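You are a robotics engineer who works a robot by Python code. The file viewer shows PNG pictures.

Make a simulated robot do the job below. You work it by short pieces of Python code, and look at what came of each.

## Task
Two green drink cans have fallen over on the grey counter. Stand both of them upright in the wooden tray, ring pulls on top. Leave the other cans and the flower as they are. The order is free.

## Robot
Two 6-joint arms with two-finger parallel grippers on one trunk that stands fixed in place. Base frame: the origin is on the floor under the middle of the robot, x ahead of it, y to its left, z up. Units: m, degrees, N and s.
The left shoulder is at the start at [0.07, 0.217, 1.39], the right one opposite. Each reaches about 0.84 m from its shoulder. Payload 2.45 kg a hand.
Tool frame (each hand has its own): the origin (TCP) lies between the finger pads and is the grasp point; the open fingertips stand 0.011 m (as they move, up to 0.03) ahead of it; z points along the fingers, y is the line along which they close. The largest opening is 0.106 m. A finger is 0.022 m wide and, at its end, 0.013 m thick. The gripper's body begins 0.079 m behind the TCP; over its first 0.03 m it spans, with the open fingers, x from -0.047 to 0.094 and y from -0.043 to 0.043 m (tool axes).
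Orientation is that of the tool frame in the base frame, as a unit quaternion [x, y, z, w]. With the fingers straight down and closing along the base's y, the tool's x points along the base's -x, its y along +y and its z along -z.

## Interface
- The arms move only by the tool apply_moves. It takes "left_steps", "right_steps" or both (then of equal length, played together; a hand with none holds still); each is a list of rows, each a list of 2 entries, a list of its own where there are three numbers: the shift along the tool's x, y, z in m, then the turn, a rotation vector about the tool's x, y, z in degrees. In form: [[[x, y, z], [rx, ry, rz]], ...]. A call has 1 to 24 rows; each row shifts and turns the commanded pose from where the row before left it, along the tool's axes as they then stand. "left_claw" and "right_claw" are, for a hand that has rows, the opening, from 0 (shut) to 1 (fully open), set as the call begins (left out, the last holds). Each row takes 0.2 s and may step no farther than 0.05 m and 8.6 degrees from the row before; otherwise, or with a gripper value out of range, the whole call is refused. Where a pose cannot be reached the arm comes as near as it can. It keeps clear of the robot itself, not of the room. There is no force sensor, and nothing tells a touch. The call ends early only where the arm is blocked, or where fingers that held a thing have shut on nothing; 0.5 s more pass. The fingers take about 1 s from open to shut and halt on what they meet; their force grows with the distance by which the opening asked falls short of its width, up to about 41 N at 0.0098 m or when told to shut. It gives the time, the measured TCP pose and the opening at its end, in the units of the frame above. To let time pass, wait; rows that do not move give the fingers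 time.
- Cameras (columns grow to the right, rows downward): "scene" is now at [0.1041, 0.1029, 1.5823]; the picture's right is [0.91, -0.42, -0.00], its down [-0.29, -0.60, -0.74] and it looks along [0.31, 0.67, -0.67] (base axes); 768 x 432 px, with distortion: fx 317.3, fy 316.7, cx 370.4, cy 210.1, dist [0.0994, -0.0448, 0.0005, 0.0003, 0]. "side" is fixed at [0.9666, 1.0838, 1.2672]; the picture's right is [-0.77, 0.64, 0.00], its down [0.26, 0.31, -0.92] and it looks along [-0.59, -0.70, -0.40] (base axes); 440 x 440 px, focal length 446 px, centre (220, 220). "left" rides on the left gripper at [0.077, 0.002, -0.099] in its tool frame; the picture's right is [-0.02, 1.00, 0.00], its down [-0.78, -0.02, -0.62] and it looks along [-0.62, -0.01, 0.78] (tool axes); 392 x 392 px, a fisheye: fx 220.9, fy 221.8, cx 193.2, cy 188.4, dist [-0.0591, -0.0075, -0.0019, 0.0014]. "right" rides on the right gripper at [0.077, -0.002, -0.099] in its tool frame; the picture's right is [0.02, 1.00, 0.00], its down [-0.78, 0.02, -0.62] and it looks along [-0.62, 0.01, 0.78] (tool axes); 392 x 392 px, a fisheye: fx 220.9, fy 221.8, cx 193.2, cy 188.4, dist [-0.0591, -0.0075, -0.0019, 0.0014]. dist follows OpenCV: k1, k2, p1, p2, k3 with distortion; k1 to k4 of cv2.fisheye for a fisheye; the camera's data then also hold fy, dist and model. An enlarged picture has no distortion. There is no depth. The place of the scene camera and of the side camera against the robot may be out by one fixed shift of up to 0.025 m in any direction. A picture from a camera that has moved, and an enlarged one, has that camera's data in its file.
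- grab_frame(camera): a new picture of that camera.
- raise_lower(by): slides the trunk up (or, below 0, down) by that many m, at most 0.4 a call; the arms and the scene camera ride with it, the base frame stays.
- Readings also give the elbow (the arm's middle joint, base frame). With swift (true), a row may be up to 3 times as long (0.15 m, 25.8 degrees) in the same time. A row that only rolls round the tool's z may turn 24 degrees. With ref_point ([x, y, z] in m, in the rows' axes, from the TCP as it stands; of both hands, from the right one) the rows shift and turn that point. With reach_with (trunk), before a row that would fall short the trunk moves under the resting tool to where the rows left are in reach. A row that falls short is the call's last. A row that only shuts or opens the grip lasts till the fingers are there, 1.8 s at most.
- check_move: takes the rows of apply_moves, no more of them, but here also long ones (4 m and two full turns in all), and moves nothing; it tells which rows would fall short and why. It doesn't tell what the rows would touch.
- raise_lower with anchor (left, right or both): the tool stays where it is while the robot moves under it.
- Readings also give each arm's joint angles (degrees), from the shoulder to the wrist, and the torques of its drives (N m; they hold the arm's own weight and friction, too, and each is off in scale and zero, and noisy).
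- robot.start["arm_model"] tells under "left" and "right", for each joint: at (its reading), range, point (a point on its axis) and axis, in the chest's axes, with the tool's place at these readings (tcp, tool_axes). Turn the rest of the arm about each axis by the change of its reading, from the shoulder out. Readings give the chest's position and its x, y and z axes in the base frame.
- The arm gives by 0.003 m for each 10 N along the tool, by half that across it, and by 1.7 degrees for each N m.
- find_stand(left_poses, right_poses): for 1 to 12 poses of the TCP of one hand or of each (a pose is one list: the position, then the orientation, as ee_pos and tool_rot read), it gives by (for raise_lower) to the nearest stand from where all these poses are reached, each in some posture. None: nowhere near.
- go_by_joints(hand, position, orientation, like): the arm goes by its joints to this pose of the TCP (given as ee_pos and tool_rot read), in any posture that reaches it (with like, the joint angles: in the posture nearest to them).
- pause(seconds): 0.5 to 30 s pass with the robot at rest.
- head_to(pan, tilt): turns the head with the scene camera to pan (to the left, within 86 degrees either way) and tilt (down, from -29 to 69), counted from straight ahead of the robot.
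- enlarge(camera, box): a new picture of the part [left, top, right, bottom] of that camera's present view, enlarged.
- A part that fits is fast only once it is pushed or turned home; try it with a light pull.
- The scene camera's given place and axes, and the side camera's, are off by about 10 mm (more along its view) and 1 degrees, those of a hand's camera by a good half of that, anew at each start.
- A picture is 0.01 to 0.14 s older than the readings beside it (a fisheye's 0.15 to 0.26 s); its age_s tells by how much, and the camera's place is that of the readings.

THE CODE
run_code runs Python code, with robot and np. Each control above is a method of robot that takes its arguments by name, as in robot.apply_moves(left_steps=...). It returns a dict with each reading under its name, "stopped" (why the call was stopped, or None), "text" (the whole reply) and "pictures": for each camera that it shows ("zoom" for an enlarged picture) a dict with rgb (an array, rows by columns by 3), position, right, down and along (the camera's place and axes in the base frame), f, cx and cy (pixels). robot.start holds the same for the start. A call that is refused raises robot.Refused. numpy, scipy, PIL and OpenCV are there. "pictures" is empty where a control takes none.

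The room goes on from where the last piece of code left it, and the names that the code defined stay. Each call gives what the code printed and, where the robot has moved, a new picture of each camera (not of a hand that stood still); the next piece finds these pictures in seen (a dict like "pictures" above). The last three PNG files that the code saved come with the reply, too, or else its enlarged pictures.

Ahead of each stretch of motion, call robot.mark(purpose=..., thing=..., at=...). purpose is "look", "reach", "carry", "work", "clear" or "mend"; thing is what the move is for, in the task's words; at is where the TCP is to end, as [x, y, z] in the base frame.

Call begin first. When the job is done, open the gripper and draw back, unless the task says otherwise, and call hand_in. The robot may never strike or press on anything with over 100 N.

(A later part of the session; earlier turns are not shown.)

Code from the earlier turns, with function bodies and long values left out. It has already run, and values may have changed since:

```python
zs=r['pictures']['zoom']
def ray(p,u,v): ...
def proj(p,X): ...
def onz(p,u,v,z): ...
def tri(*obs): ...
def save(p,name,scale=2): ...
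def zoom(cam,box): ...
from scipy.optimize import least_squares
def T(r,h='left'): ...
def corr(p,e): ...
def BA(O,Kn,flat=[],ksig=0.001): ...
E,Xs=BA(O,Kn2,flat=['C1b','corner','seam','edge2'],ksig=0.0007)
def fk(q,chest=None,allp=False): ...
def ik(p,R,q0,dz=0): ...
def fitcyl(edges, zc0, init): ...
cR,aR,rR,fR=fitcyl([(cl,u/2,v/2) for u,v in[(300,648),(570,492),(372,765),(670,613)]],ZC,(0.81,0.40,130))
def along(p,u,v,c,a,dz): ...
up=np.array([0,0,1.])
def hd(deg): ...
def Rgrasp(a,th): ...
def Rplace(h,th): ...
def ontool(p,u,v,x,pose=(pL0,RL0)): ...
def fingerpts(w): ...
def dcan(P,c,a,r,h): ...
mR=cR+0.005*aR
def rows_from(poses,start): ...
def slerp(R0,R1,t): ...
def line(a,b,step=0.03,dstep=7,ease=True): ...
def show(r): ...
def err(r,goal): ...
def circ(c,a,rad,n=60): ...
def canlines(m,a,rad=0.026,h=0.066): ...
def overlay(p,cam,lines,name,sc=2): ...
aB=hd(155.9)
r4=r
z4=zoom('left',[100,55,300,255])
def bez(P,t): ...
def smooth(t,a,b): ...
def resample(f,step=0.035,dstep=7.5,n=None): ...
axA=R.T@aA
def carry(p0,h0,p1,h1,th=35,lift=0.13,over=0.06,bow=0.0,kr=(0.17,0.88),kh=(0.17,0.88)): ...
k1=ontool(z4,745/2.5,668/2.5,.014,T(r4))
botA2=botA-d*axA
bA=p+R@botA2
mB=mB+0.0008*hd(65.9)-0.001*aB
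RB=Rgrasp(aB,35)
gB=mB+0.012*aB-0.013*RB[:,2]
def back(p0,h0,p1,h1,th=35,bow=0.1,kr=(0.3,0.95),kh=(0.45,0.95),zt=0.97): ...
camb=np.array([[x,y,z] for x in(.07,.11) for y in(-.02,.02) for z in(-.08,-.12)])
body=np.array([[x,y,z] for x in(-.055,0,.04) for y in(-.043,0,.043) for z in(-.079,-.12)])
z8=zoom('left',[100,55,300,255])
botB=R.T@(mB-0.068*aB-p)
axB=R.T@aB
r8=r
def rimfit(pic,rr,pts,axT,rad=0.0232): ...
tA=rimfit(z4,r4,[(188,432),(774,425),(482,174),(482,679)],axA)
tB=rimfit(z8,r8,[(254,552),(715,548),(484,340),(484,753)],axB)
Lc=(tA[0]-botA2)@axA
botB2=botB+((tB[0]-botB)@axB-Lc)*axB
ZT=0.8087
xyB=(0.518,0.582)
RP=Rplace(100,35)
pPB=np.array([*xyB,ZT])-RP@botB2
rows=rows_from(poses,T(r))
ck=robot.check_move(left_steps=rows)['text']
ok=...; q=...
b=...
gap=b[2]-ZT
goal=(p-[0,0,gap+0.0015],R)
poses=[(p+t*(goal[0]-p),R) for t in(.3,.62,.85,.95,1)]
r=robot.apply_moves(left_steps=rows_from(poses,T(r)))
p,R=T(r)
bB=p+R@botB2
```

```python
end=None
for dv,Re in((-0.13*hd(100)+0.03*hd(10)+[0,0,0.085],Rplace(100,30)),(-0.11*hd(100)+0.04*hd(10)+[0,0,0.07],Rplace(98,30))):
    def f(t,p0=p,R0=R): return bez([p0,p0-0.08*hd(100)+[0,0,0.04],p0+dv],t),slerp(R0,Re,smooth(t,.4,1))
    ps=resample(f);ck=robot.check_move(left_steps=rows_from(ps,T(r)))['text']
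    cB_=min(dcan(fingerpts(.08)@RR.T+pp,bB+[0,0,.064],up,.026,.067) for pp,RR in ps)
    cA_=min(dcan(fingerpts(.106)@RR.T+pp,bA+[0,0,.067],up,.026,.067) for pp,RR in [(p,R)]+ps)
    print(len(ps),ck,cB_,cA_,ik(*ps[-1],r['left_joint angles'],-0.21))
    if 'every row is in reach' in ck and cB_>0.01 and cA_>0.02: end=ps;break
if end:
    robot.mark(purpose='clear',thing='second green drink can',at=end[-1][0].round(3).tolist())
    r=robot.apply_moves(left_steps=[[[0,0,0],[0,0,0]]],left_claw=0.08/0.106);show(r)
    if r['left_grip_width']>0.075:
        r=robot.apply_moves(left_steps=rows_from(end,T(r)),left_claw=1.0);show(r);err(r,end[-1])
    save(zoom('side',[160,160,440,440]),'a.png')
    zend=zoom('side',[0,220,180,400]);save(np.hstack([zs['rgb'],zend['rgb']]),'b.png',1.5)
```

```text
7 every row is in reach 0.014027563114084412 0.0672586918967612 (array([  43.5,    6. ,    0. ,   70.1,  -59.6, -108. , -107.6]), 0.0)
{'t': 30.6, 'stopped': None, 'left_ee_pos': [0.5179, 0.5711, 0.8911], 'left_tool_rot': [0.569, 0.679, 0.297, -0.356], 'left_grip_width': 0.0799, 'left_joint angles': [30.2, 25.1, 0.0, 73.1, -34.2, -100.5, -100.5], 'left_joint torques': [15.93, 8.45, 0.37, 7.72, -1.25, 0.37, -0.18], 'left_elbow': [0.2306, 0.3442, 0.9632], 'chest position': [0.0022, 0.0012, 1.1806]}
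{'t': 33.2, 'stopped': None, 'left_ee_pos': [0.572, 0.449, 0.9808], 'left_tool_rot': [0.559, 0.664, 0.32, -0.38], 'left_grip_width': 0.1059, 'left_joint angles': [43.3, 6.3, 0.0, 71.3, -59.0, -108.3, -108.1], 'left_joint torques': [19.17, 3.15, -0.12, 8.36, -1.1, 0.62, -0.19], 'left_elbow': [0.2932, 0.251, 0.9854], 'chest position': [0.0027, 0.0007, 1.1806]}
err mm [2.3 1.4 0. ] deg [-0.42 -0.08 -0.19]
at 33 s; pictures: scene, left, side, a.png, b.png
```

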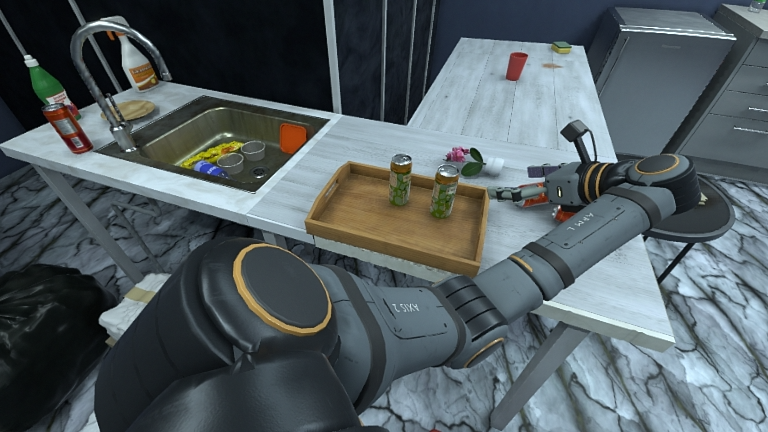

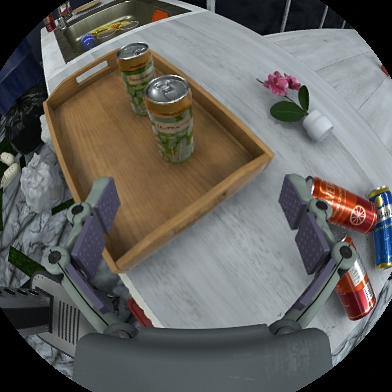

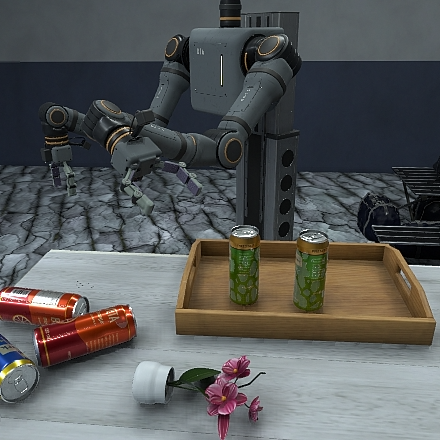

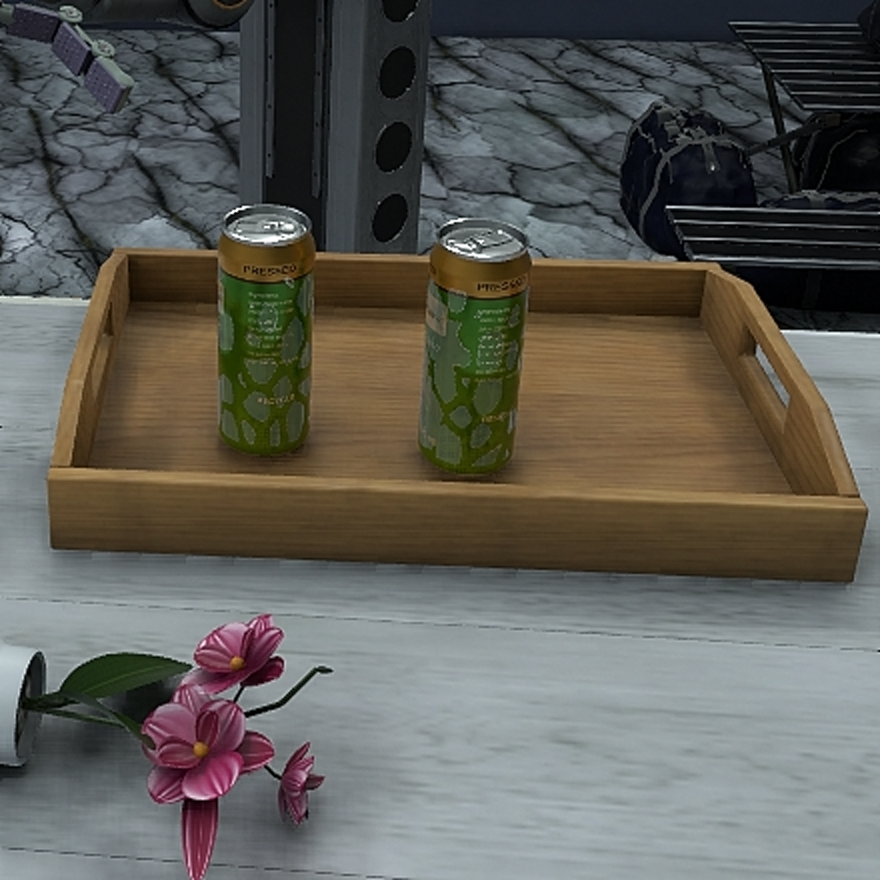

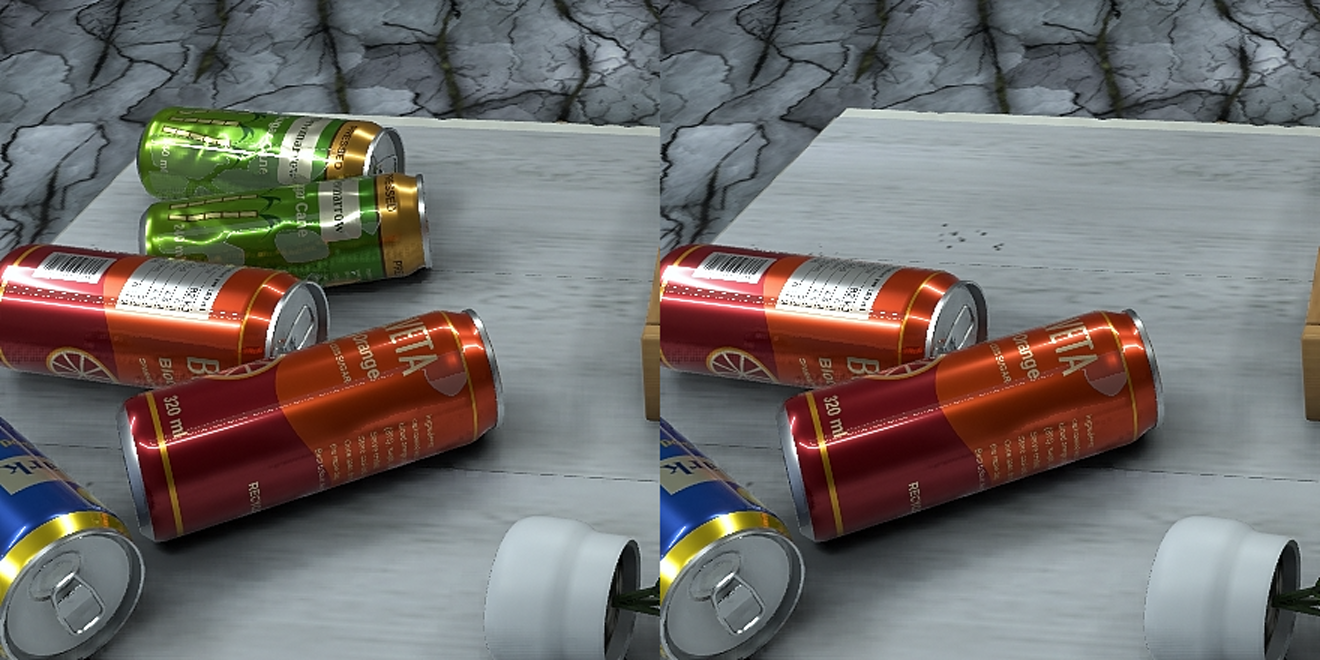

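Request:
hand_in()

```text
Handed in.
```

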